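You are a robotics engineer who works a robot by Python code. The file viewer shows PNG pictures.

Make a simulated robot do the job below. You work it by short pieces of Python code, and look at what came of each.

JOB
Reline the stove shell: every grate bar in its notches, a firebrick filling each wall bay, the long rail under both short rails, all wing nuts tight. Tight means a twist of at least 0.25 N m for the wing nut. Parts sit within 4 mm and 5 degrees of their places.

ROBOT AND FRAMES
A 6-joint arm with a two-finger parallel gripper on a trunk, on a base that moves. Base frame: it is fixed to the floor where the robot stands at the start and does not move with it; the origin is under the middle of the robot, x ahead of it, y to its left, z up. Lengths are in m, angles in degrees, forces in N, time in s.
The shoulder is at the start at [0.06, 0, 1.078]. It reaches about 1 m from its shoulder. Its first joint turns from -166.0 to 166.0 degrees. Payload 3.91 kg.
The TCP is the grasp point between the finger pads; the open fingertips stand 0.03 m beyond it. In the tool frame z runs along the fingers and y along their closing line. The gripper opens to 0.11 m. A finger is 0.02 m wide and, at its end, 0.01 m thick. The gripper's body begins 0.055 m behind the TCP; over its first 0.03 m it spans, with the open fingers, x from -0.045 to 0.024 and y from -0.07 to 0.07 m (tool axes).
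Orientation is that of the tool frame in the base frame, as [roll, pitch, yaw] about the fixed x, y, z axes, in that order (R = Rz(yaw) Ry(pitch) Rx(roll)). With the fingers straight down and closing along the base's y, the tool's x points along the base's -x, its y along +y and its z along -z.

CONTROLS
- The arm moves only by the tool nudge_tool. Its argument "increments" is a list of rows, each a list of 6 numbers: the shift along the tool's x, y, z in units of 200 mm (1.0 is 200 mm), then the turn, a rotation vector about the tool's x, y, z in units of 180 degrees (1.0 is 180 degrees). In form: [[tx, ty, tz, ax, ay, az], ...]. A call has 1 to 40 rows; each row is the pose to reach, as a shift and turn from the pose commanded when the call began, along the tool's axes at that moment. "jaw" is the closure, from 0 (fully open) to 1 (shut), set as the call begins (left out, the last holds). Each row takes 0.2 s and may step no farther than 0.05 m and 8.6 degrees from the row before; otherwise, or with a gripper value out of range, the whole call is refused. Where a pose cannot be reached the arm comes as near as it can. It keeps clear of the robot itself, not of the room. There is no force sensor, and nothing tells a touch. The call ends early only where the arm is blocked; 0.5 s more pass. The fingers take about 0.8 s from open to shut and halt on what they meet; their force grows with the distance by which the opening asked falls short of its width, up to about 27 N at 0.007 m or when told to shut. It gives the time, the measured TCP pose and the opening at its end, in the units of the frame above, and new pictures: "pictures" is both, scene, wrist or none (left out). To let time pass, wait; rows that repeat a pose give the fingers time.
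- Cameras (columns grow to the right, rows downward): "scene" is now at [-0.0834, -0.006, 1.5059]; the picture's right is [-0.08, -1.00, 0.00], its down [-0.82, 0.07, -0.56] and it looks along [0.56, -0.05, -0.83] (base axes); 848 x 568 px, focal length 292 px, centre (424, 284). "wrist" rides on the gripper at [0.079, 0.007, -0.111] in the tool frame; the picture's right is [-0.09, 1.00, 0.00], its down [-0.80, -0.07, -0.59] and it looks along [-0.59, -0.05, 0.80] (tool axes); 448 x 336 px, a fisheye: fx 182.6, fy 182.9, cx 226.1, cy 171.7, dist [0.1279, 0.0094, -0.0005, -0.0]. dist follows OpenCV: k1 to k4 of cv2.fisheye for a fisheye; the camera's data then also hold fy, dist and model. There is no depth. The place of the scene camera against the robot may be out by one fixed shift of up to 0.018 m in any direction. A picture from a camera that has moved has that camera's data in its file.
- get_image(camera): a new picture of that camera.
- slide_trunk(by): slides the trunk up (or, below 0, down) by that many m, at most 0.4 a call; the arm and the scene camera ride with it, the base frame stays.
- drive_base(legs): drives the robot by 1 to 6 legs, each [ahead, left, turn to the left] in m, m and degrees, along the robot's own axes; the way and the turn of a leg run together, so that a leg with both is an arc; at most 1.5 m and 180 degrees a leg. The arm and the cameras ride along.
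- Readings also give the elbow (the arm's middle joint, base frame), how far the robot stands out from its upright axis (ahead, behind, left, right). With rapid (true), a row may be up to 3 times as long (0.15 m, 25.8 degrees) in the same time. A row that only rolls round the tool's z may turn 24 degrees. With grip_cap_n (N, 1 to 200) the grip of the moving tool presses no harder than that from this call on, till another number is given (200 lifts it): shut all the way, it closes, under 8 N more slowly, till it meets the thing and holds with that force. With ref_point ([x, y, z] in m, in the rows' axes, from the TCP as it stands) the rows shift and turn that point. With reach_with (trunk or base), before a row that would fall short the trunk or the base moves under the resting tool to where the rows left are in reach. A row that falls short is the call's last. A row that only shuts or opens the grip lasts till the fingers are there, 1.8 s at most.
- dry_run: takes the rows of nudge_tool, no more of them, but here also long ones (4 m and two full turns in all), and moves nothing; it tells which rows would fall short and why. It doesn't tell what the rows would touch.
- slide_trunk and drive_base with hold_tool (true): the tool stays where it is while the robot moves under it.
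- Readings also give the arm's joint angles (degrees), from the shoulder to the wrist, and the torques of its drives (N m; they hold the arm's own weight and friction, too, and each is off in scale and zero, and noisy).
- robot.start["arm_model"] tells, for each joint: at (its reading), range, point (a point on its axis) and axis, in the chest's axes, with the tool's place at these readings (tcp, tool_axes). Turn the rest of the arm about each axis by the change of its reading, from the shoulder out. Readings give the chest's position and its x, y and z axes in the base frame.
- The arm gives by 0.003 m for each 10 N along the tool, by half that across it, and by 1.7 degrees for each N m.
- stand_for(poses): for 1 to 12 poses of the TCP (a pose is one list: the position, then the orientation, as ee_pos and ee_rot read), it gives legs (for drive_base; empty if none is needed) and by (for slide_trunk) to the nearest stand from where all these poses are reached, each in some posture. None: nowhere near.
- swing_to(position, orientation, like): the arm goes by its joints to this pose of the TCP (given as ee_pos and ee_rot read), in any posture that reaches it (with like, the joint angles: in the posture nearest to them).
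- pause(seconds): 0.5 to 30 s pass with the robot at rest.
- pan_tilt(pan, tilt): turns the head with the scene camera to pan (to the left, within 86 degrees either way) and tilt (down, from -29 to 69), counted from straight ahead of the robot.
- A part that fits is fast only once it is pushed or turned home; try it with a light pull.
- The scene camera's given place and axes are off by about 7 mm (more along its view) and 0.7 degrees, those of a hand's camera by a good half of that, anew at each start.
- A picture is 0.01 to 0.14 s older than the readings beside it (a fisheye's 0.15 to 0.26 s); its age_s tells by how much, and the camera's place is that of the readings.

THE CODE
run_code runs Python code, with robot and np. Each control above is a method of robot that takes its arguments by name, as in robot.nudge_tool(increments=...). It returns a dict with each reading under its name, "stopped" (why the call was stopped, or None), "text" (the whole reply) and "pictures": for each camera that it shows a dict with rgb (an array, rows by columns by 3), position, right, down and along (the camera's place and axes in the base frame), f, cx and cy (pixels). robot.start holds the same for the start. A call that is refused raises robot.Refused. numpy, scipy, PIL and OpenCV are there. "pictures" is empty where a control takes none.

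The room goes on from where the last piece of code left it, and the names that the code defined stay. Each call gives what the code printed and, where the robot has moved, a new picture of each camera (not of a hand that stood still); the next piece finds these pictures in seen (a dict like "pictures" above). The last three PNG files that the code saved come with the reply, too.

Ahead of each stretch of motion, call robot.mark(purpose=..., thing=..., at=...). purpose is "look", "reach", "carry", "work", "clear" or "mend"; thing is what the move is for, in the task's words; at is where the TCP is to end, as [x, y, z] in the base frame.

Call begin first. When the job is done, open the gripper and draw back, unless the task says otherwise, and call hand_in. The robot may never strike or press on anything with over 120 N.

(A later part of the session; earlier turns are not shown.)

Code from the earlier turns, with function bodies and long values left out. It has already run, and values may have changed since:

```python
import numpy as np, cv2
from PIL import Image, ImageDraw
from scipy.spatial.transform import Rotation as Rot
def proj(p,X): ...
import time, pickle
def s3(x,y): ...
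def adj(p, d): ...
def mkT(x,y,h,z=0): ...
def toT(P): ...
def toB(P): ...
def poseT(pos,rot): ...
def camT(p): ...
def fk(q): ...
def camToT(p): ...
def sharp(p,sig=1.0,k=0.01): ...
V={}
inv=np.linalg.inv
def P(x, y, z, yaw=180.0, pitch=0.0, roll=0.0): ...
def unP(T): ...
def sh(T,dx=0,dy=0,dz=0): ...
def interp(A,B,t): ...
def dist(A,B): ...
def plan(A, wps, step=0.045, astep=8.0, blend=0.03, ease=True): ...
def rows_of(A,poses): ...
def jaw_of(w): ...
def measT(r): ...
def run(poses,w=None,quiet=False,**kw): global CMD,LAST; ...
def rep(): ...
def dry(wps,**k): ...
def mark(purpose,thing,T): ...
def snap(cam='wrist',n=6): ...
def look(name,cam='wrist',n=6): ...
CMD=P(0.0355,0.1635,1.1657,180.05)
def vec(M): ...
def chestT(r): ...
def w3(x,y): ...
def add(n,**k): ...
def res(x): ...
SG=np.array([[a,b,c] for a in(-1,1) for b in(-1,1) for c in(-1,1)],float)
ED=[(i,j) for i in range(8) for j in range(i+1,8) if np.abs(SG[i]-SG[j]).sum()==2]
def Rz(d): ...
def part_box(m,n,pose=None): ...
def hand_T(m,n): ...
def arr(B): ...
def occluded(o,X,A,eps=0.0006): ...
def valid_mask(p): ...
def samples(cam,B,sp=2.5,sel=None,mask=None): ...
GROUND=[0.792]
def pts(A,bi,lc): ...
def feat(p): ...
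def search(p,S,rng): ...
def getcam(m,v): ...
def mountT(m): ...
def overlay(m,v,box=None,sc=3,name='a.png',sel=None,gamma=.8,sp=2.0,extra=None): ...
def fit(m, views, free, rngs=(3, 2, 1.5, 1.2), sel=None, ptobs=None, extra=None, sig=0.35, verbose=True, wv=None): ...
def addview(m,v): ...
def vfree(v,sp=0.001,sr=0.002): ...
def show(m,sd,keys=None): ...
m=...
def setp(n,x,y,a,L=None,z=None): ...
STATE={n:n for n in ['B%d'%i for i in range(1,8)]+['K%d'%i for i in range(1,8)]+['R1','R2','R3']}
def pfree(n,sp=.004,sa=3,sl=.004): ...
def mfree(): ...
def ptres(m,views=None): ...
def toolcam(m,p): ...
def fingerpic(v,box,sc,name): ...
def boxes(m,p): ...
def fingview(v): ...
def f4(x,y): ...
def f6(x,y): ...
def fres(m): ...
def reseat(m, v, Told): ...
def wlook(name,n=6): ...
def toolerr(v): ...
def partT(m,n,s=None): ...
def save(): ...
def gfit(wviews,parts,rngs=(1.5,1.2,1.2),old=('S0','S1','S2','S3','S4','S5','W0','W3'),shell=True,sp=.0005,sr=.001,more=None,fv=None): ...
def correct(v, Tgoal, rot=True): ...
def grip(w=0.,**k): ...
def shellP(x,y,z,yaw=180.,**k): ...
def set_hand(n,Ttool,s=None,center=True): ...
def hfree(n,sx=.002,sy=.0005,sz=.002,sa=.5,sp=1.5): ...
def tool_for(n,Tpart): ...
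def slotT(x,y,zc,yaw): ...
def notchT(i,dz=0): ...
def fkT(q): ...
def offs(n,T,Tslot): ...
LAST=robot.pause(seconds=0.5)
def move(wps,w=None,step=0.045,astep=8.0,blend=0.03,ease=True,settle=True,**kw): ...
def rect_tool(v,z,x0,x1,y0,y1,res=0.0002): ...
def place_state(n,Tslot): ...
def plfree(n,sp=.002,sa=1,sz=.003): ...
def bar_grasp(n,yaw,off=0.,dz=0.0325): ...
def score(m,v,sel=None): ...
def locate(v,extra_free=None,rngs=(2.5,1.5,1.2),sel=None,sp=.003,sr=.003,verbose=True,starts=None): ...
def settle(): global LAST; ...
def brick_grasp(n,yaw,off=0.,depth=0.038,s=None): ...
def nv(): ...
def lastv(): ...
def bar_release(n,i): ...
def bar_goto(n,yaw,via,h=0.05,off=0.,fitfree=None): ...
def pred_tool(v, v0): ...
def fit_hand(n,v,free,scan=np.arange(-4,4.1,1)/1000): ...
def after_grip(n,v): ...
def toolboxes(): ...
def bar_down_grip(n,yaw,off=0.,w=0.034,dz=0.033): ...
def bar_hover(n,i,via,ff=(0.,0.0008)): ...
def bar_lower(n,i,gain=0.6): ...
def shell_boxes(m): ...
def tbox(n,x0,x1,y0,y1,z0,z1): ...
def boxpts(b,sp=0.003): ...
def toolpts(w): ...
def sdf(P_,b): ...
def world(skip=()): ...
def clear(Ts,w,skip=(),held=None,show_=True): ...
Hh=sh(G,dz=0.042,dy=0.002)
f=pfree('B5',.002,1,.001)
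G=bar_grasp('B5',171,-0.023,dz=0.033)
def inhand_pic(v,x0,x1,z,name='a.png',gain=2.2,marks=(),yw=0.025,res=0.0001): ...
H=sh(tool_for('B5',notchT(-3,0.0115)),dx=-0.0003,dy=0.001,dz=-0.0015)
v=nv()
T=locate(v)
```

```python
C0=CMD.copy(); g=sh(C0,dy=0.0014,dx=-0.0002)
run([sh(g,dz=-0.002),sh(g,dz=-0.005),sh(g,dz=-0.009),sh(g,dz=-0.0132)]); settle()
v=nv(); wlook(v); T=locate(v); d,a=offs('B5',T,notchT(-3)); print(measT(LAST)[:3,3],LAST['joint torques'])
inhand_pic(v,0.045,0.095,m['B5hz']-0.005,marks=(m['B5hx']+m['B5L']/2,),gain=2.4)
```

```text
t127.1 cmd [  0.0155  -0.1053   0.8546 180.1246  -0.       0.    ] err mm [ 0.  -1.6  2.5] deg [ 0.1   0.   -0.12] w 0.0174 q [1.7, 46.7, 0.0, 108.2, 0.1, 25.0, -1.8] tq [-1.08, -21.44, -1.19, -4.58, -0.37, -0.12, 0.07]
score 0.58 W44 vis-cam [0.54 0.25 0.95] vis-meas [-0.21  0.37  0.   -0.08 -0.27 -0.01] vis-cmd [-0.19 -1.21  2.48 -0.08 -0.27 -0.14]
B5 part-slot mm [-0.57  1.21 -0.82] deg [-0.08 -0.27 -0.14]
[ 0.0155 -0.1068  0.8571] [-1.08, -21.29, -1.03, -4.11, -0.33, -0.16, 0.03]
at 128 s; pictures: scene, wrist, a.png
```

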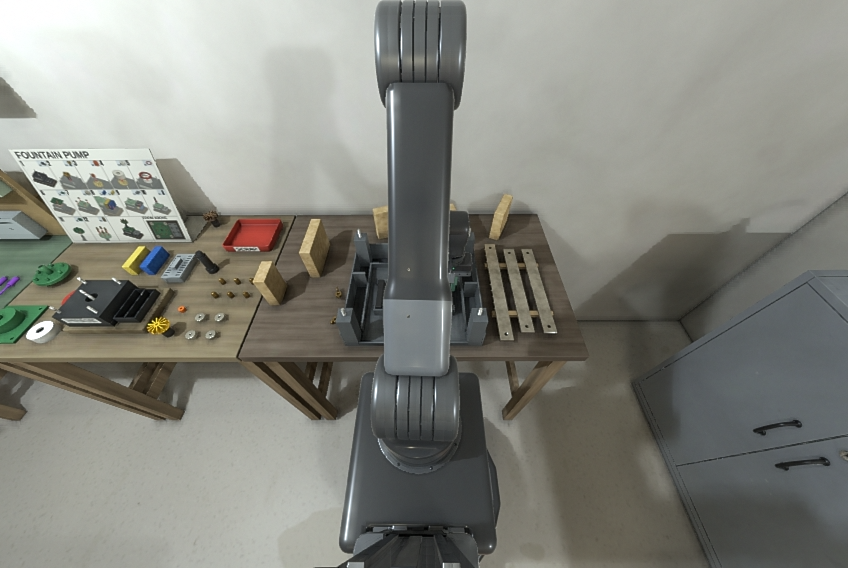

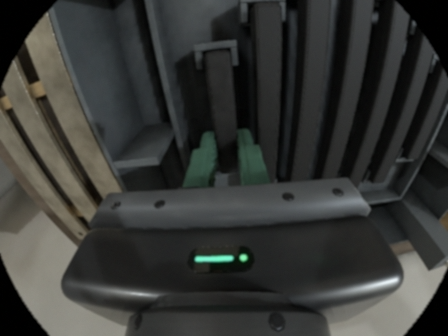

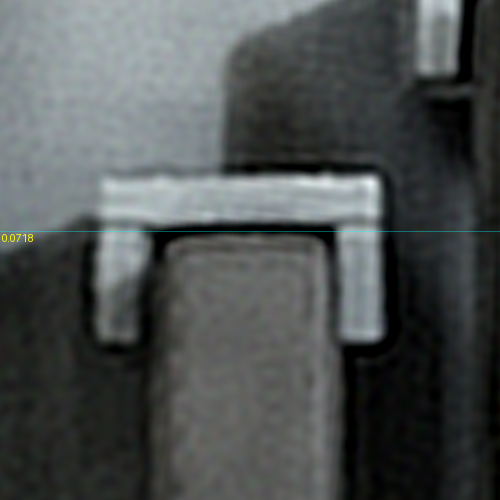

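```python
lib17=r'''
CHAM={'K':0.002,'B':0.0018}
def samples(cam,B,sp=2.5,sel=None,mask=None):
    A=arr(B); o=np.array(cam['position']); bi=[];lc=[];tg=[];eid=[]; ne=0
    for i,(n,c,h,R) in enumerate(B):
        if sel is not None and not sel(n): continue
        ol=(o-c)@R; ch=CHAM.get(n[0],0) if n[1:2].isdigit() else 0; E=[]
        for a,b in ED:
            ax=int(np.argmax(np.abs(SG[a]-SG[b]))); k1,k2=(ax+1)%3,(ax+2)%3; s1_,s2_=SG[a][k1],SG[a][k2]
            f1=s1_*ol[k1]>h[k1]; f2=s2_*ol[k2]>h[k2]
            if not ch:
                if f1 or f2: E.append((SG[a],SG[b],ax))
                continue
            fc=s1_*ol[k1]+s2_*ol[k2]>h[k1]+h[k2]-ch
            for f,kk in((f1,k2),(f2,k1)):
                if f or fc:
                    pa,pb=SG[a].copy(),SG[b].copy()
                    for q in(pa,pb): q[kk]*=1-ch/h[kk]; q[ax]*=1-ch/h[ax]
                    E.append((pa,pb,ax))
        for pa,pb,ax in E:
            uv=proj(cam,c+(np.array([pa,pb])*h)@R.T); l=min(np.linalg.norm(uv[0]-uv[1]),500)
            if l<3.5: continue
            k=max(1,int((l-3)/sp)); t=(np.arange(k)+.5)/k*(l-3)/l+1.5/l
            lc.append(pa+(pb-pa)*t[:,None]); bi+=[i]*k; tg+=[ax]*k; eid+=[ne]*k; ne+=1
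    if not bi: return None
    bi=np.array(bi); lc=np.concatenate(lc); tg=np.array(tg); eid=np.array(eid)
    X=pts(A,bi,lc); uv=proj(cam,X); H,W=cam['rgb'].shape[:2]
    ok=(uv[:,0]>3)&(uv[:,0]<W-4)&(uv[:,1]>3)&(uv[:,1]<H-4)&(((X-o)@cam['along'])>0)
    if mask is not None: ok[ok]=mask[uv[ok,1].round().astype(int),uv[ok,0].round().astype(int)]
    c,h,R=A; isch=np.array([bool(n[1:2].isdigit() and CHAM.get(n[0],0)) for n,*_ in B])
    idx=np.where(ok)[0]; d=X[idx]-o; L=np.linalg.norm(d,axis=1); d=d/L[:,None]; occ=np.zeros(len(idx),bool)
    for i in range(len(c)):
        oo=(o-c[i])@R[i]; dd=d@R[i]; dd=np.where(np.abs(dd)<1e-9,1e-9,dd); hh=h[i]-0.00005
        t1=(-hh-oo)/dd; t2=(hh-oo)/dd; tn=np.minimum(t1,t2).max(1); tf=np.maximum(t1,t2).min(1)
        hit=(tn<tf)&(tn<L-0.0006)&(tf>0)
        occ|=hit&(bi[idx]!=i) if isch[i] else hit
    ok[idx[occ]]=False
    idx=np.where(ok&~isch[bi])[0]; Xo=X[idx]; cnt=np.zeros(len(idx),int); ii=np.arange(len(idx))
    for s1_ in(-1,1):
        for s2_ in(-1,1):
            off=np.zeros((len(idx),3)); off[ii,(tg[idx]+1)%3]=s1_*3e-4; off[ii,(tg[idx]+2)%3]=s2_*3e-4
            Q=Xo+np.einsum('nij,nj->ni',R[bi[idx]],off); ins=Q[:,2]<GROUND[0]
            for j in range(len(c)): ins|=(np.abs((Q-c[j])@R[j])<h[j]).all(1)
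            cnt+=ins
    ok[idx[(cnt==2)|(cnt==4)]]=False
    bi,lc,tg,X,uv,eid=bi[ok],lc[ok],tg[ok],X[ok],uv[ok],eid[ok]
    t=proj(cam,X+1e-4*A[2][bi,:,tg])-uv; t/=np.linalg.norm(t,axis=1)[:,None]+1e-12
    return dict(bi=bi,lc=lc,tg=tg,uv=uv,t=t,n=np.stack([-t[:,1],t[:,0]],1),eid=eid)
'''
open('lib16.py','w').write(lib17); exec(lib17)
src=open('lib4.py').read(); i0=src.index('def fit('); i1=src.index('def addview')
fitsrc=src[i0:i1].replace("eid=S['bi']*1000+S['tg']*100+((S['lc']*(np.abs(np.abs(S['lc'])-1)<1e-9)+1)@[9,3,1]).astype(int)","eid=S['eid']")
open('lib16.py','a').write(fitsrc); exec(fitsrc)
m['bw']=0.018; m['bh']=0.015; m['kw']=0.032; m['kH']=0.111
for n in('B1','B2','B3','B4','B5','B6','B7'): m[n+'L']=2*m['nL%d'%{'B1':0,'B2':1,'B3':2,'B4':3,'B5':3,'B6':1,'B7':2}[n]]-0.0025
for n in('K1','K2','K3','K4','K5','K6','K7'): m[n+'L']+=0.001
WV=['W4','W5','W6','W7','W8','W10','W12','W15','W17','W19','W20','W22','W26','W28','W29','W31','W33','W35','W40','W41','W43']
for v in WV:
    V[v]['parts']={k:s_ for k,s_ in V[v]['parts'].items()}
t0=time.time()
more={'dt':(.006,.001),'bw':(.018,.0001),'kw':(.032,.0001),'sh':(.0205,.0005),'rh':(.004,.001),**{n+'z':(None,.002) for n in('R1','R2','R3')},'K1tx':(None,.003),'K1ty':(None,.003),'K1ta':(None,1)}
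sd=gfit(WV,['K1','K2','K3','K4','K5','K6','K7','R1','R2','R3','B5','B6','B7'],rngs=(1.5,1.2,1.2),old=('S1','S2','S3'),sp=.0012,sr=.0012,more=more); print(time.time()-t0)
show(m,sd,[k for k in sd if k[0] not in 'B']); save()
```

```text
29.283966064453125
sx=0.0036(0.1) sy=-0.0087(0.0) syaw=0.1077(14.6) z0=0.8023(0.3) px=0.1389(0.1) py=0.1606(0.1) pw=0.0194(0.0) pv=0.0176(0.1) ph=0.1229(0.1) wt=0.0044(0.1) ox=0.1587(0.1) oy=0.1822(0.1) wh=0.0682(0.1) kx=0.1201(0.1) ky=0.1438(0.1) kt=0.0059(0.1) kh=0.0224(0.1) lx=0.1590(0.1) lh=0.0158(0.3) dh=0.0679(0.1) d1=0.0614(0.2) d2=-0.0613(0.1) dl=0.0386(0.1) dr=0.0004(0.1) np=0.0329(0.0) nL0=0.1131(0.1) nL1=0.0982(0.0) nL2=0.0782(0.0) nL3=0.0509(0.0) nw=0.0098(0.0) nt=0.0050(0.0) nl=0.0119(0.0) nh=0.0293(0.1) sh=0.0210(0.1) nx=-0.0099(0.1) bw=0.0179(0.0) bh=0.0163(0.1) kw=0.0322(0.0) kH=0.1128(0.1) rw=0.0366(0.1) phb=0.1170(0.1) K1x=-0.0549(0.1) K1y=0.3093(0.1) K1a=-0.0860(66.4) K1L=0.1511(0.1) K2x=0.0115(0.1) K2y=0.4012(0.1) K2a=0.5162(104.0) K2L=0.0752(0.1) K3x=0.2834(0.2) K3y=0.0745(0.2) K3a=-70.8765(191.5) K3L=0.1142(0.3) K4x=0.2676(0.2) K4y=-0.0414(0.2) K4a=73.5678(135.9) K4L=0.0762(0.3) K5x=0.3516(0.2) K5y=-0.0574(0.2) K5a=-77.9725(248.7) K5L=0.0751(0.3) K6x=0.2476(0.2) K6y=-0.1318(0.1) K6a=14.0641(99.5) K6L=0.1141(0.2) K7x=0.3009(0.2) K7y=-0.3023(0.2) K7a=-25.2194(97.1) K7L=0.1143(0.3) R1x=0.0302(0.2) R1y=-0.2557(0.1) R1a=-0.1745(40.6) R1L=0.3563(0.3) R2x=0.0301(0.2) R2y=-0.3156(0.2) R2a=-0.2355(46.7) R2L=0.3101(0.2) R3x=0.0300(0.2) R3y=-0.3755(0.2) R3a=-0.2536(50.4) R3L=0.3101(0.3) Sm0=0.0113(2.3) Wm0=0.0003(0.1) Sm1=-0.0010(2.3) Wm1=0.0061(0.1) Sm2=-0.0024(2.3) Wm2=0.0016(0.2) Sm3=-0.0009(2.2) Wm3=-0.0059(0.7) Sm4=-0.0062(2.3) Wm4=-0.0050(0.6) Sm5=0.0002(2.2) Wm5=-0.0008(0.3) Wf=-0.0014(0.4) Wcx=-0.6467(136.4) Wcy=-0.6337(139.1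) ft2=0.0141(0.1) fz1=0.0017(0.3) fz0=-0.0367(0.2) fdw=0.0009(0.0) fx=0.0096(0.1) ft=0.0097(0.1) dt=0.0066(0.1) rh=0.0026(0.1) R1z=0.0164(0.1) R2z=0.0164(0.1) R3z=0.0163(0.1) K1tx=0.1536(0.2) K1ty=0.3065(0.3) K1ta=-0.3128(160.1)
at 128 s; pictures: none, as the robot has not moved
```

```python
lib18=r'''
def bay(name):
    ys=(m['ky']+m['oy']-m['wt'])/2; xb=(m['kx']+m['ox']-m['wt'])/2; X=m['px']-m['pw']; Y=m['py']-m['pv']; d=m['dt']/2
    return {'RF':((-X+m['dr']-d)/2,-ys,180),'RB':((X+m['dr']+d)/2,-ys,180),'LF':((-X+m['dl']-d)/2,ys,180),'LB':((X+m['dl']+d)/2,ys,180),
            'BL':(xb,(Y+m['d1']+d)/2,90),'BM':(xb,(m['d1']+m['d2'])/2,90),'BR':(xb,(-Y+m['d2']-d)/2,90)}[name]
def bayT(name,zb=None,yaw=None):
    x,y,a=bay(name); return slotT(x,y,(m['fh'] if zb is None else zb)+m['kH']/2,a if yaw is None else yaw)
def brick_goto(n,yaw,via,first=None,w=0.058,h=0.06,more=None):
    G=brick_grasp(n,yaw); mark('reach','firebrick',G)
    move((first or [])+via+[sh(G,dz=0.11),(sh(G,dz=h),0.035)],w=w,blend=0.05); settle()
    v=nv(); wlook(v); s_=STATE[n]; f={s_+'x':(None,.002),s_+'y':(None,.002),s_+'a':(None,1)}; f.update(more or {}); locate(v,f); return v
def brick_grip(n,yaw,w=None):
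    G=brick_grasp(n,yaw); move([(correct(lastv(),G,rot=False),0.028)],w=w); grip(0)
    v0=lastv(); v=nv(); s_=STATE.pop(n); wlook(v); T=pred_tool(v,v0); reseat(m,v,T@mountT(m)); toolerr(v)
    set_hand(n,T,s_); V[v]['parts']=dict(STATE); print('from map',vec(hand_T(m,n)))
    sd=fit(m,[v],kfree(n),rngs=(3,2,1.5,1.2),sel=lambda s:s==n,verbose=False); show(m,sd)
def kfree(n): return {n+'hx':(None,.002),n+'hy':(0,.0004),n+'hz':(None,.0015),n+'ha':(0,.3),n+'hp':(None,.5),n+'hr':(180,.3)}
def kbottom(n,T,Tslot):
    D=T@hand_T(m,n); b=D[:3,3]-D[:3,2]*m['kH']/2*np.sign(D[2,2]); b0=Tslot[:3,3]-[0,0,m['kH']/2]
    a=Rot.from_matrix(D[:3,:3]@Tslot[:3,:3].T).as_rotvec(degrees=True)
    print(n,'bottom-slot mm',((b-b0)*1000).round(2),'top',((2*D[:3,3]-b-b0)[:2]*1000).round(2),'deg',a.round(2)); return b-b0,a
'''
open('lib17.py','w').write(lib18); exec(lib18)
for b in('RF','RB','LF','LB','BL','BM','BR'): print(b,bayT(b)[:3,3])
bar_release('B5',-3)
G=brick_grasp('K7',155); clear([G,sh(G,dz=.05)],0.058,skip=('K7',))
move([(sh(CMD,dz=0.035),0.025)],ease=False)
v=brick_goto('K7',155,[P(0.2,-0.24,1.02,163)],first=[sh(CMD,dz=0.12)])
overlay(m,v,(0,0,448,200),3,'a.png',gamma=.7)
```

```text
RF [-0.0573 -0.1696  0.8637]
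RB [ 0.0655 -0.1693  0.8637]
LF [-0.0388  0.152   0.8637]
LB [0.084  0.1522 0.8637]
BL [0.1406 0.0954 0.8637]
BM [ 0.1408 -0.0084  0.8637]
BR [ 0.141  -0.1122  0.8637]
{'body': (24.5, 'WALL'), 'wrist': (43.1, 'WALL')}
t129.2 cmd [  0.0155  -0.1053   0.8896 180.1246  -0.       0.    ] err mm [-1.1 -2.7  1.1] deg [ 0.    0.   -0.12] w 0.0237 q [1.8, 41.8, 0.0, 108.1, 0.0, 30.1, -1.8] tq [-0.39, -19.91, -1.02, -4.91, -0.66, -0.07, -0.01]
t132.8 cmd [  0.3009  -0.3023   0.9672 154.7806  -0.       0.    ] err mm [-1.2 -1.8  2.4] deg [-0.14  0.18  0.02] w 0.0577 q [16.9, 66.7, 0.0, 34.2, -0.2, 79.1, 8.2] tq [-0.09, -32.71, -1.26, -9.77, -1.16, -0.2, 0.03]
score 0.67 W45 vis-cam [-1.36  0.65  1.59] vis-meas [-0.47  1.25  2.08 -0.02 -0.26  0.15] vis-cmd [-1.61 -0.49  4.41 -0.16 -0.09  0.17]
K7x=0.3012(0.2) K7y=-0.3021(0.2) K7a=-25.4992(184.7)
at 133 s; pictures: scene, wrist, a.png
```

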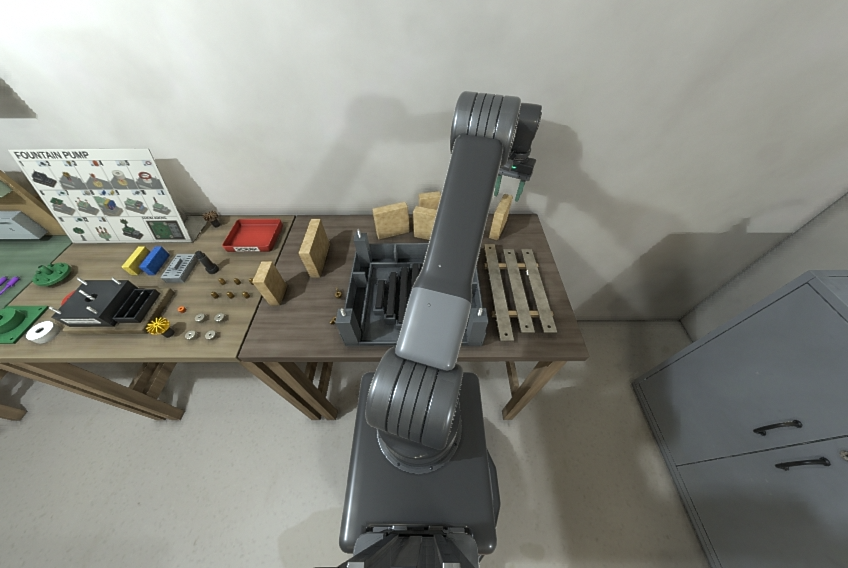

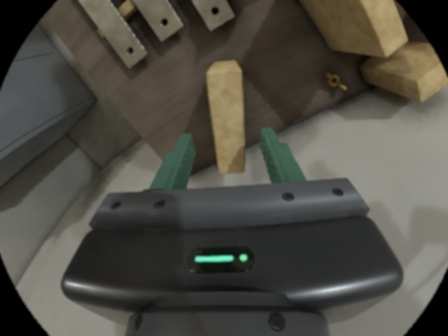

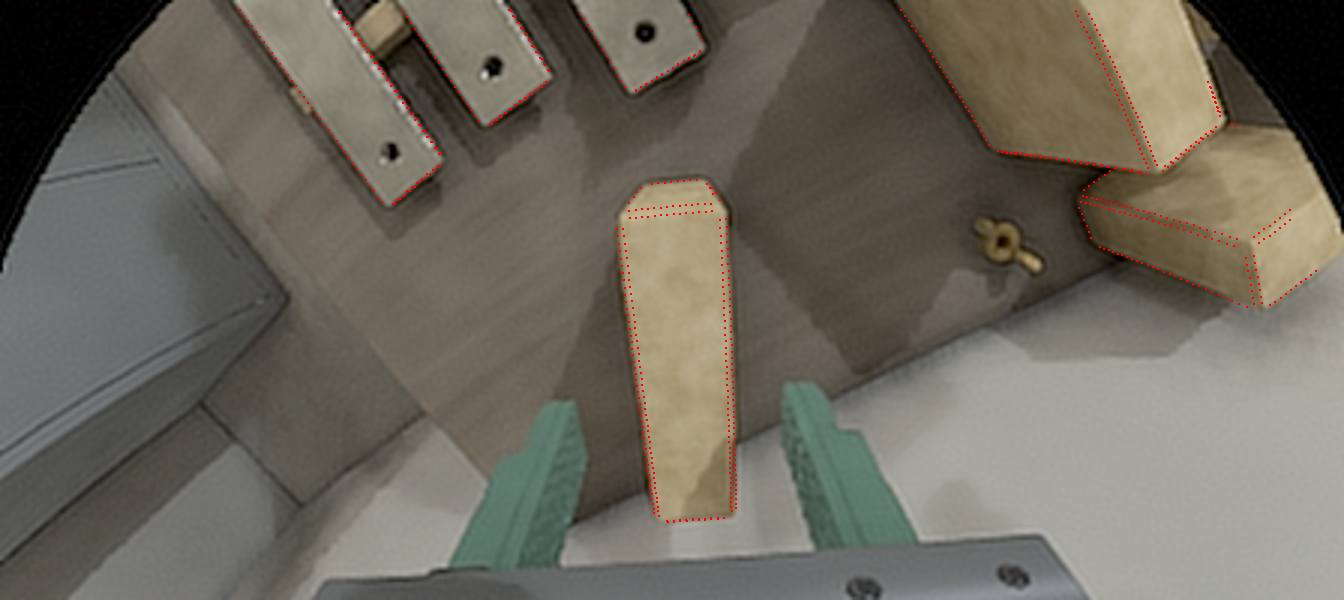

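```python
brick_grip('K7',155)
assert abs(LAST['grip_width']-0.032)<0.001
def ktool(n,name,zb,dx=0,dy=0,yaw=None):
    H=hand_T(m,n); Hn=np.eye(4); Hn[:3,:3]=Rot.from_euler('xyz',[180,m[n+'hp'],0],degrees=True).as_matrix(); Hn[:3,3]=[H[0,3],0,H[2,3]]
    return sh(bayT(name,zb,yaw)@inv(Hn),dx=dx,dy=dy)
A=ktool('K7','RF',0.165,dx=0.008,dy=0.002); Hh=ktool('K7','RF',0.075,dx=0.004,dy=0.002)
wps=[(sh(CMD,dz=0.02),0.02),sh(CMD,dz=0.16,dx=-0.01),A,(ktool('K7','RF',0.12,dx=0.007,dy=0.002),0.03),(Hh,0.02)]
ps=plan(CMD,wps,blend=0.04); clear(ps[2:],0.032,held='K7'); print(dry(wps,blend=0.04))
mark('carry','firebrick',ktool('K7','RF',0.005))
run(ps); settle()
v=nv(); wlook(v); T=locate(v,kfree('K7')); kbottom('K7',T,bayT('RF'))
overlay(m,v,(130,0,330,200),5,'a.png',gamma=.7); save()
```

```text
t134.6 cmd [  0.3028  -0.3016   0.9028 154.5008  -0.       0.    ] err mm [-0.8 -1.8  2.6] deg [-0.05  0.36 -0.1 ] w 0.0577 q [16.9, 71.3, 0.0, 35.6, -0.2, 73.3, 8.8] tq [0.17, -33.5, -1.27, -9.46, -1.1, -0.2, -0.06]
t135.6 cmd [  0.3028  -0.3016   0.9028 154.5008  -0.       0.    ] err mm [-0.6 -2.1  2.7] deg [-0.09  0.04  0.2 ] w 0.032 q [16.9, 71.0, 0.0, 35.9, 0.0, 73.0, 8.5] tq [-0.64, -32.81, -1.01, -9.15, -0.88, -0.03, 0.08]
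W46 vis-cam [-1.32  1.12  2.09] vis-meas [-0.97  1.06  1.7   0.07 -0.24 -0.04] vis-cmd [-1.62 -1.07  4.45 -0.02 -0.2   0.16]
from map [  0.41   0.    48.46 180.     0.    -0.3 ]
K7hx=0.0002(0.1) K7hy=-0.0000(0.2) K7hz=0.0480(0.5) K7ha=0.1929(178.6) K7hp=0.0985(111.4) K7hr=179.8615(148.8)
{'body': (27.4, 'WALL'), 'wrist': (46.2, 'WALL'), 'held': (5.1, 'post')}
every row is in reach
t139.6 cmd [ -0.0532  -0.1676   0.9817 180.1077  -0.0985   0.    ] err mm [-0.9 -2.7  0.8] deg [-0.2   0.2  -0.21] w 0.032 q [12.9, 24.8, 0.0, 113.4, -0.3, 41.9, -12.6] tq [0.11, -17.37, -1.22, -7.96, -1.13, -0.16, 0.0]
score 0.54 W47 vis-cam [0.46 0.31 0.32] vis-meas [ 0.6   0.69  0.52 -0.01 -0.03  0.05] vis-cmd [-0.16 -1.98  1.3  -0.21  0.17 -0.16]
K7hx=-0.0002(0.1) K7hy=0.0001(0.2) K7hz=0.0462(0.4) K7ha=0.0302(172.5) K7hp=0.2808(117.1) K7hr=179.9732(147.5)
K7 bottom-slot mm [ 3.71 -0.24 73.08] top [4.41 0.11] deg [-0.18  0.35 -0.19]
at 140 s; pictures: scene, wrist, a.png
```

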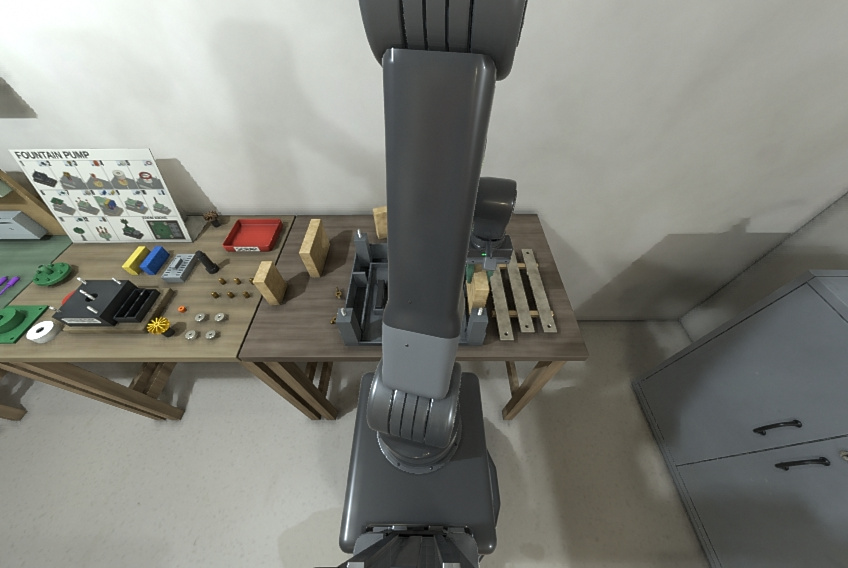

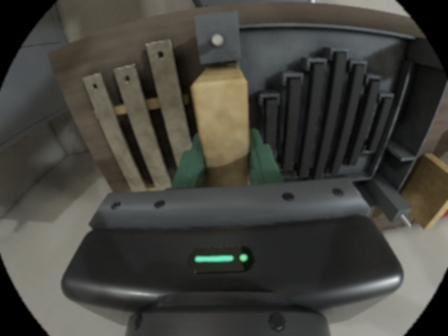

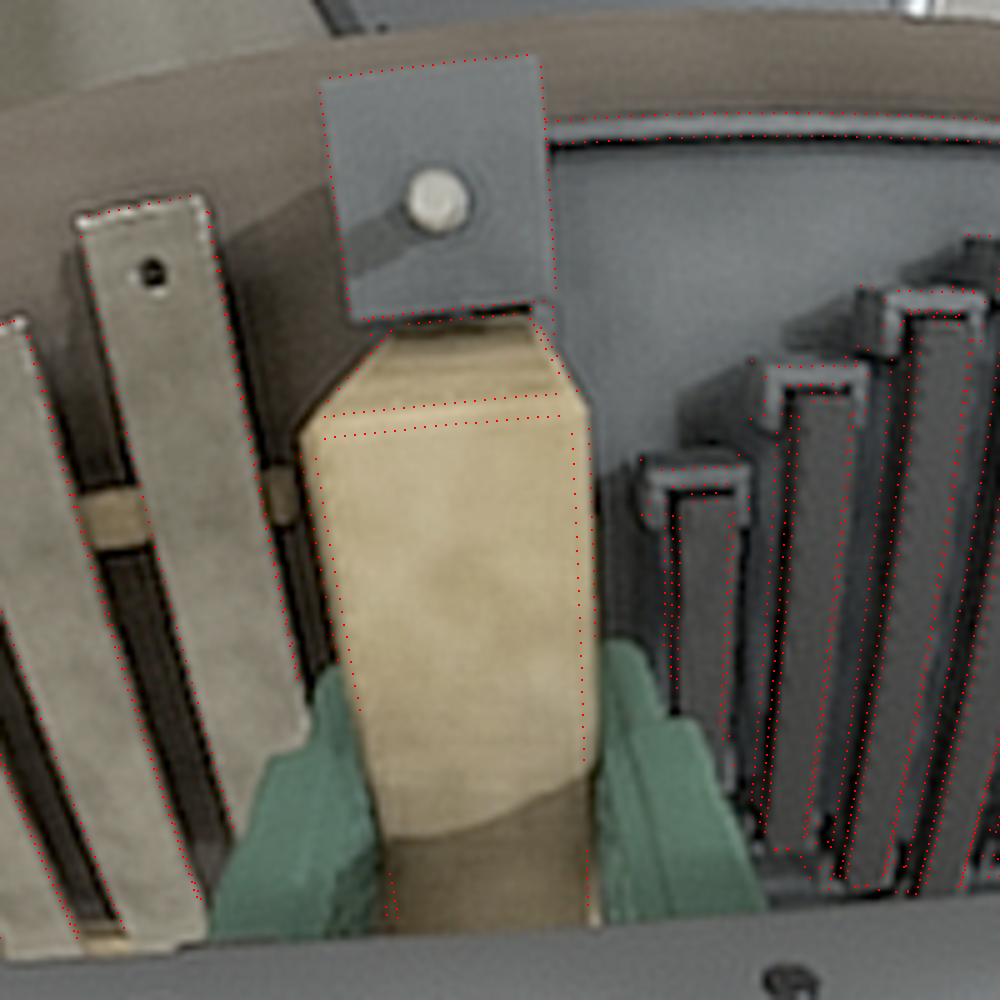

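```python
v=lastv(); cam=getcam(m,v); B=boxes(m,cam); S=samples(cam,B,2.5,lambda s:s=='K7',None); S2=samples(cam,B,2.5,lambda s:s=='K7',valid_mask(V[v]))
off,w=search(V[v],S2,2.0)
for e in np.unique(S2['eid']):
    k=S2['eid']==e; print(e,k.sum(),S2['lc'][k].mean(0).round(2),S2['tg'][k][0],np.median(off[k]).round(2),w[k].mean().round(2),S2['n'][k].mean(0).round(1))
ims=[np.array(inhand_pic(v_,0.0,0.075,-0.0064,None,gain=1.2,marks=(0.057,),yw=0.03,res=0.00012)) for v_ in('W46',v)]
Image.fromarray(np.concatenate(ims,1)).save('a.png')
```

```text
1 13 [ 0.71 -1.    0.96] 0 0.1 1.0 [ 1. -0.]
2 27 [ 0.41 -0.88  1.  ] 0 -0.04 0.35 [ 1. -0.]
3 15 [0.58 1.   0.96] 0 0.06 0.93 [ 1.  -0.2]
4 22 [0.45 0.88 1.  ] 0 -0.25 0.77 [ 1.  -0.2]
5 6 [ 1.   -0.88 -0.  ] 2 -1.14 1.0 [-0.9  0.5]
6 6 [ 0.96 -1.   -0.  ] 2 -0.02 1.0 [-0.9  0.5]
7 9 [ 1.   -0.   -0.96] 1 0.02 0.98 [-0.1 -1. ]
8 19 [0.96 0.   1.  ] 1 -0.08 0.18 [-0.1 -1. ]
9 19 [1.   0.   0.96] 1 -0.11 0.9 [-0.1 -1. ]
10 8 [1.   0.88 0.  ] 2 0.1 0.93 [-0.7 -0.7]
at 140 s; pictures: a.png
```

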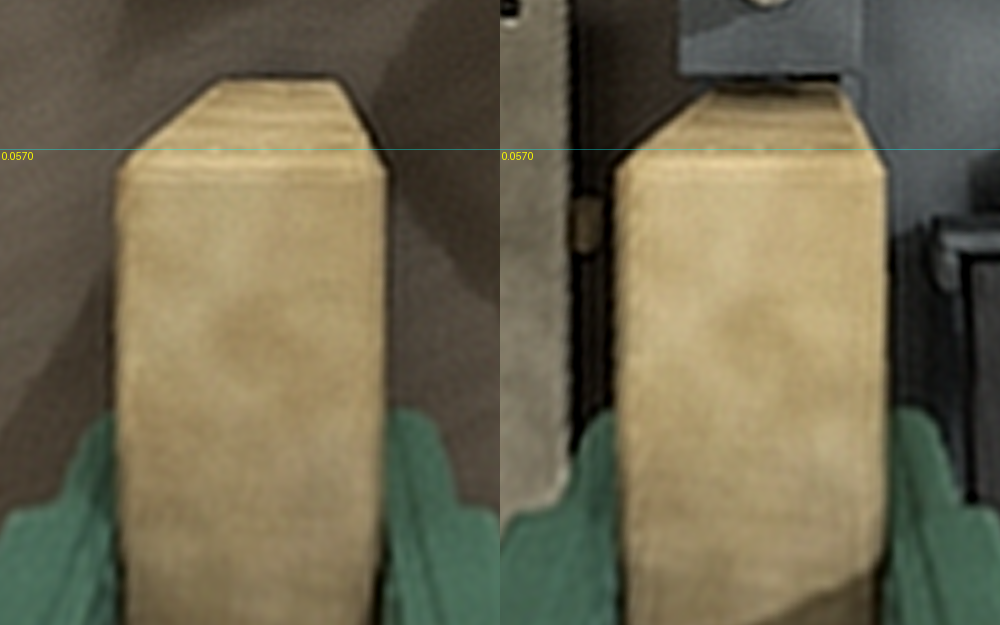

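```python
m['K7hz']=0.0478
def kmeas(n,name,yaw=None,free=True):
    v=nv(); wlook(v); T=locate(v,{n+'hx':(None,.001),n+'hp':(None,.3)} if free else None); print('tq',LAST['joint torques']); return kbottom(n,T,bayT(name,yaw=yaw))
C0=CMD.copy(); g=sh(C0,dx=-0.0039,dy=0.0012)
run([sh(g,dz=-0.002,dx=0.001),sh(g,dz=-0.005),sh(g,dz=-0.010),sh(g,dz=-0.015),sh(g,dz=-0.019)]); settle()
d,a=kmeas('K7','RF')
```

```text
t141.4 cmd [ -0.0571  -0.1664   0.9627 180.1077  -0.0985   0.    ] err mm [-0.8 -1.8  1.9] deg [-0.2   0.2  -0.21] w 0.032 q [12.6, 27.0, 0.0, 115.0, -0.4, 38.0, -12.2] tq [-0.43, -18.55, -1.25, -7.41, -1.11, -0.03, 0.0]
score 0.55 W48 vis-cam [0.67 1.06 0.34] vis-meas [ 1.04  1.72 -0.25  0.    0.07  0.05] vis-cmd [ 0.14 -0.07  1.93 -0.2   0.27 -0.16]
K7hx=-0.0002(0.2) K7hp=0.5261(199.3)
tq [0.16, -18.42, -1.18, -7.41, -1.14, -0.06, 0.0]
K7 bottom-slot mm [-0.27  2.88 53.11] top [1.1  3.21] deg [-0.17  0.7  -0.19]
at 142 s; pictures: scene, wrist
```

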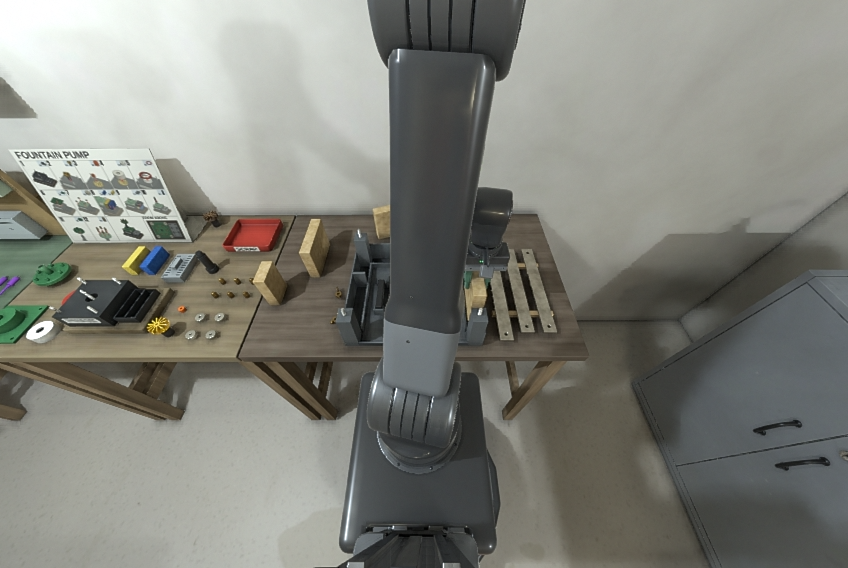

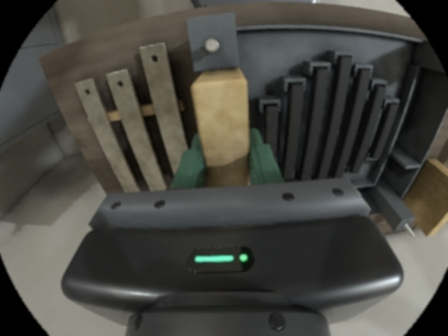

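```python
def zerr(): return (0.5*(measT(LAST)[2,3]+fkT(LAST['joint angles'])[2,3]-0.001)-CMD[2,3])*1000
z0e=zerr(); C0=CMD.copy(); g=sh(C0,dy=-0.0032,dx=-0.0002)
run([sh(C0,dz=-0.005,dy=-0.001),sh(g,dz=-0.014),sh(g,dz=-0.025),sh(g,dz=-0.034),sh(g,dz=-0.039),sh(g,dz=-0.043)])
print('z lag',z0e,zerr())
if zerr()-z0e<3:
    run([sh(g,dz=-0.048),sh(g,dz=-0.052),sh(g,dz=-0.0545)]); settle(); print('z lag',zerr())
else: settle()
d,a=kmeas('K7','RF')
overlay(m,lastv(),(130,0,330,200),3,'a.png',gamma=.7)
```

```text
t143.6 cmd [ -0.0573  -0.1696   0.9197 180.1077  -0.0985   0.    ] err mm [-1.4  0.   1.2] deg [-0.2   0.2  -0.21] w 0.032 q [13.1, 33.8, 0.0, 116.3, -0.5, 29.9, -12.6] tq [-0.32, -19.38, -1.2, -6.25, -0.92, -0.23, 0.03]
z lag 1.6737516108303874 1.0592266204623169
t144.4 cmd [ -0.0573  -0.1696   0.9082 180.1077  -0.0985   0.    ] err mm [-1.6 -0.7  1.7] deg [-0.2   0.3  -0.21] w 0.032 q [13.1, 35.4, 0.0, 116.6, -0.5, 28.0, -12.6] tq [0.0, -20.29, -1.36, -5.49, -0.81, -0.09, -0.09]
z lag 2.152707553863875
score 0.55 W49 vis-cam [-0.18  2.29  1.17] vis-meas [ 0.82  0.73  0.86 -0.   -0.08 -0.  ] vis-cmd [-0.92 -0.07  2.75 -0.2   0.12 -0.21]
K7hx=0.0007(0.3) K7hp=0.4793(260.1)
tq [-0.17, -20.12, -1.54, -5.5, -0.89, -0.14, 0.02]
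K7 bottom-slot mm [-2.16 -0.34 -0.58] top [-1.18  0.01] deg [-0.18  0.5  -0.24]
at 145 s; pictures: scene, wrist, a.png
```

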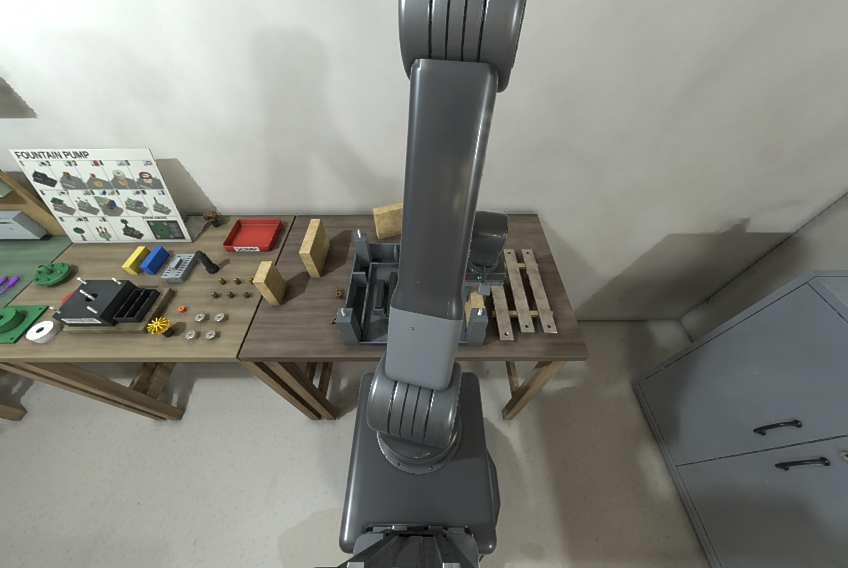

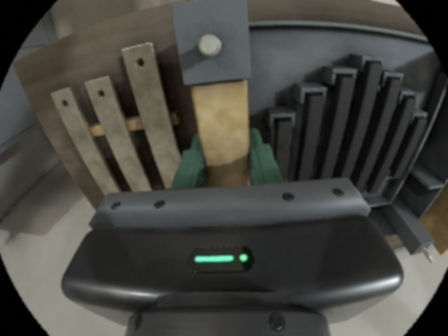

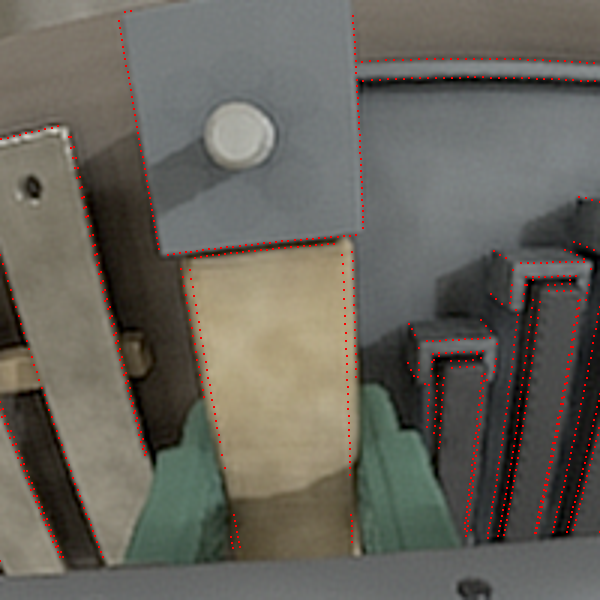

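```python
run([sh(CMD,dz=-0.003)]); print(zerr())
```

```text
t145.3 cmd [ -0.0573  -0.1696   0.9052 180.1077  -0.0985   0.    ] err mm [-1.8 -1.5  4.5] deg [-0.1   0.2  -0.11] w 0.032 q [13.3, 35.6, 0.0, 116.5, -0.2, 27.8, -13.1] tq [-0.41, -19.93, -1.17, -5.11, -1.18, -0.27, 0.16]
4.3986852565863765
at 145 s; pictures: scene, wrist
```

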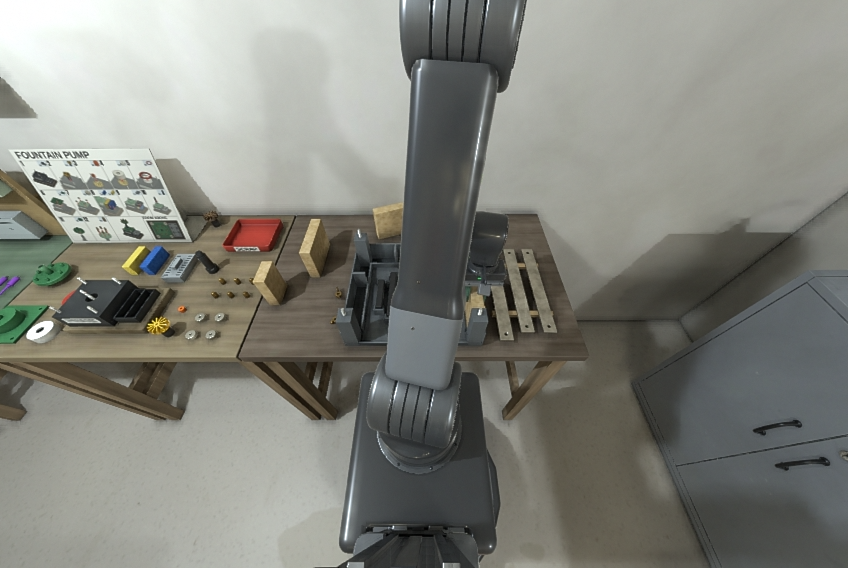

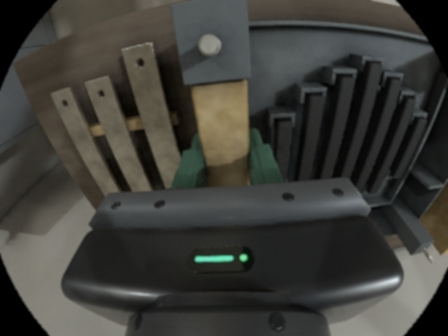

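```python
m['fh']=0.004
def brick_release(n,name,yaw=None):
    mark('clear','firebrick',sh(CMD,dz=0.08)); grip(0.052,quiet=True); place_state(n,bayT(name,yaw=yaw))
brick_release('K7','RF')
G=brick_grasp('K6',194); clear([G,sh(G,dz=.05)],0.052,skip=('K6',))
v=brick_goto('K6',194,[P(0.15,-0.14,1.015,190)],first=[(sh(CMD,dz=0.05),0.035),sh(CMD,dz=0.11)],w=0.052,more=plfree('K7',.001,.5,.002))
overlay(m,v,(0,0,448,200),3,'a.png',gamma=.7)
```

```text
{'body': (47.0, 'K4'), 'fing': (13.8, 'K4')}
t148.7 cmd [  0.2476  -0.1318   0.9672 194.0641  -0.      -0.    ] err mm [-1.9 -1.2  1.4] deg [ 0.05  0.22 -0.26] w 0.0518 q [3.6, 53.5, 0.0, 61.5, 0.0, 65.1, -17.5] tq [0.42, -28.41, -1.17, -9.11, -0.97, -0.19, -0.05]
score 0.65 W50 vis-cam [-1.01  0.94  0.31] vis-meas [ 0.23 -0.78  1.42 -0.05 -0.2   0.1 ] vis-cmd [-1.7  -2.07  3.05 -0.    0.02 -0.17]
K6x=0.2480(0.1) K6y=-0.1318(0.1) K6a=13.6334(195.3) K7px=-0.0573(1.0) K7py=-0.1696(1.0) K7pa=-179.8923(500.0) K7pz=0.0040(2.0)
at 149 s; pictures: scene, wrist, a.png
```

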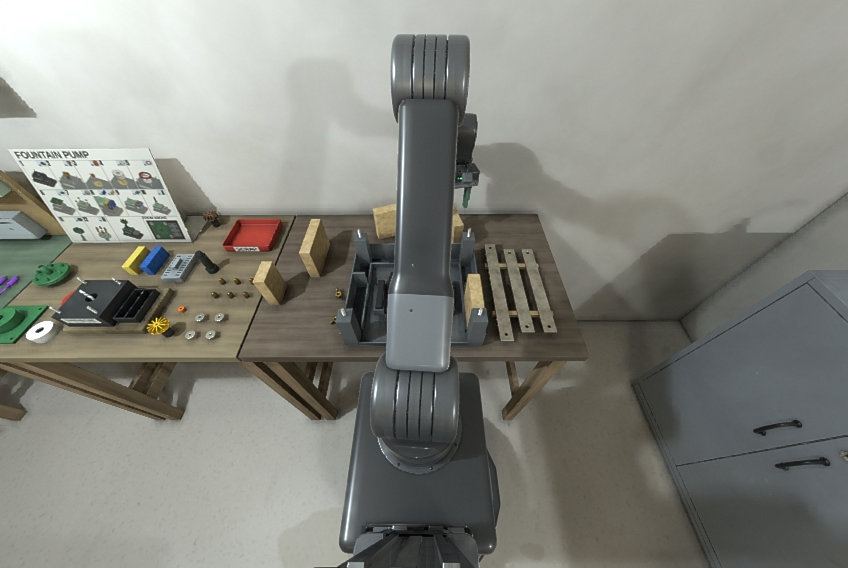

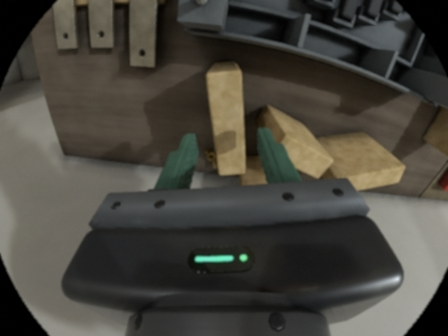

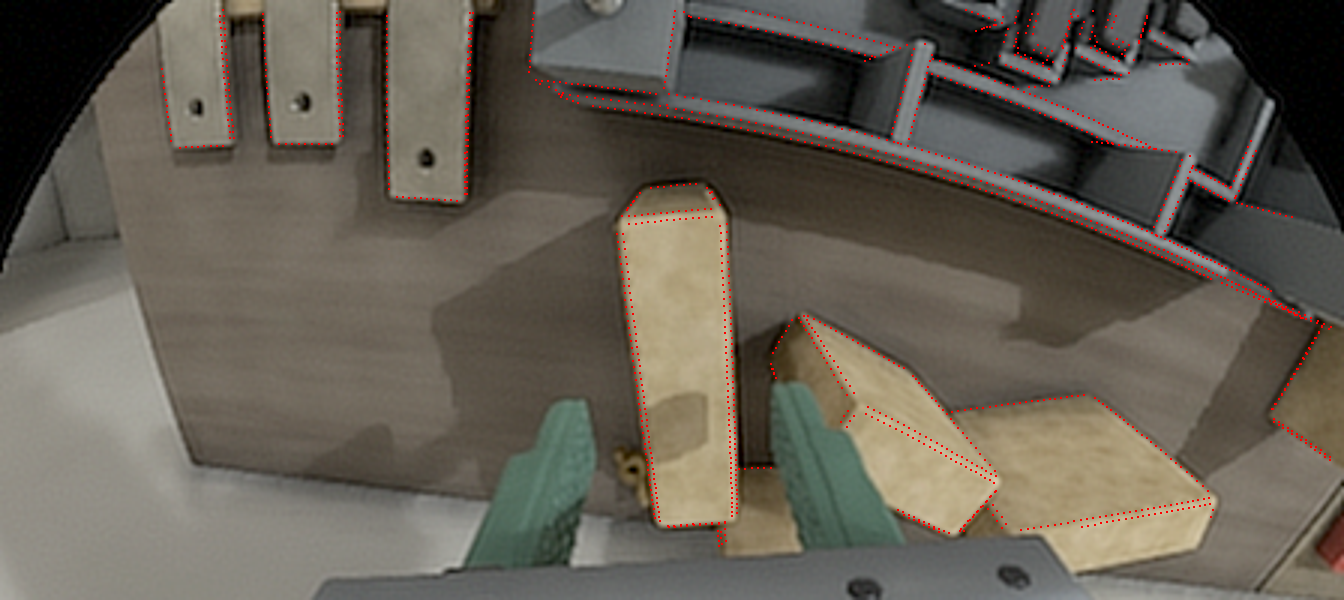

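```python
src=open('lib14.py').read().replace("bx('post',a*px-pw,a*px+pw,","bx('post',a*px-pw,a*px+pw-(m['pbk'] if a>0 else 0),"); open('lib14.py','w').write(src); exec(src); m['pbk']=0.004
def kcarry(n,name,off,yaw=None,via=(),lift=(0,0),ff=(0,0)):
    off=np.array(off); 
    A=ktool(n,name,0.165,*(off*1.2+ff),yaw=yaw); Hh=ktool(n,name,0.074,*(off+ff),yaw=yaw)
    wps=[(sh(CMD,dz=0.02),0.02),sh(CMD,dz=0.165,dx=lift[0],dy=lift[1])]+list(via)+[A,(ktool(n,name,0.12,*(off*1.2+ff),yaw=yaw),0.03),(Hh,0.02)]
    ps=plan(CMD,wps,blend=0.03); c=clear(ps[2:],0.032,held=n); t=dry(wps,blend=0.03); print(t)
    assert min(x[0] for x in c.values())>0.0025 and 'every row' in t
    mark('carry','firebrick',ktool(n,name,m['fh'],yaw=yaw)); run(ps); settle()
    hz=m[n+'hz']; v=nv(); wlook(v); T=locate(v,kfree(n)); m[n+'hz']=hz; return kbottom(n,T,bayT(name,yaw=yaw))
brick_grip('K6',194)
assert abs(LAST['grip_width']-0.032)<0.001
d,a=kcarry('K6','RB',(-0.004,0.001))
overlay(m,lastv(),(130,0,330,200),4,'a.png',gamma=.7); save()
```

```text
t150.5 cmd [  0.2497  -0.1297   0.9041 193.6334  -0.       0.    ] err mm [-0.9 -0.1  0.3] deg [ 0.    0.   -0.23] w 0.0518 q [3.2, 58.8, 0.0, 63.2, 0.0, 57.9, -16.6] tq [0.26, -29.28, -1.17, -8.26, -1.02, -0.17, 0.0]
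t152.4 cmd [  0.2497  -0.1297   0.9041 193.6334  -0.       0.    ] err mm [-1.  -0.5  0.7] deg [ 0.17  0.14 -0.23] w 0.0317 q [3.3, 58.8, 0.0, 62.9, 0.3, 58.3, -17.0] tq [0.36, -29.68, -1.14, -8.89, -1.31, -0.9, 0.06]
W51 vis-cam [-0.13  0.13  0.84] vis-meas [-0.55  0.23  0.93 -0.01 -0.29  0.14] vis-cmd [-1.57 -0.28  1.62  0.16 -0.15 -0.09]
from map [  0.7    0.    46.99 180.     0.    -0.29]
K6hx=0.0006(0.1) K6hy=0.0003(0.2) K6hz=0.0467(0.5) K6ha=0.0463(152.9) K6hp=0.6200(108.6) K6hr=179.8417(135.9)
{'held': (4.1, 'K7')}
every row is in reach
t155.5 cmd [  0.0615  -0.1683   0.9795 180.1077  -0.62     0.    ] err mm [-1.2 -2.5  3.5] deg [-0.    0.42 -0.01] w 0.0317 q [9.8, 34.5, 0.0, 95.8, 0.1, 49.2, -10.0] tq [-0.72, -23.99, -0.8, -9.6, -1.32, -0.1, 0.07]
score 0.56 W52 vis-cam [-0.17  1.48 -0.08] vis-meas [-0.01  1.8   0.78 -0.04 -0.18 -0.  ] vis-cmd [-1.06 -1.27  4.13 -0.04  0.24 -0.01]
K6hx=0.0008(0.1) K6hy=0.0001(0.2) K6hz=0.0460(0.5) K6ha=0.1738(180.4) K6hp=0.6651(123.3) K6hr=179.8751(145.9)
K6 bottom-slot mm [-5.74 -0.1  74.13] top [-5.18 -0.27] deg [ 0.09  0.28 -0.18]
at 156 s; pictures: scene, wrist, a.png
```

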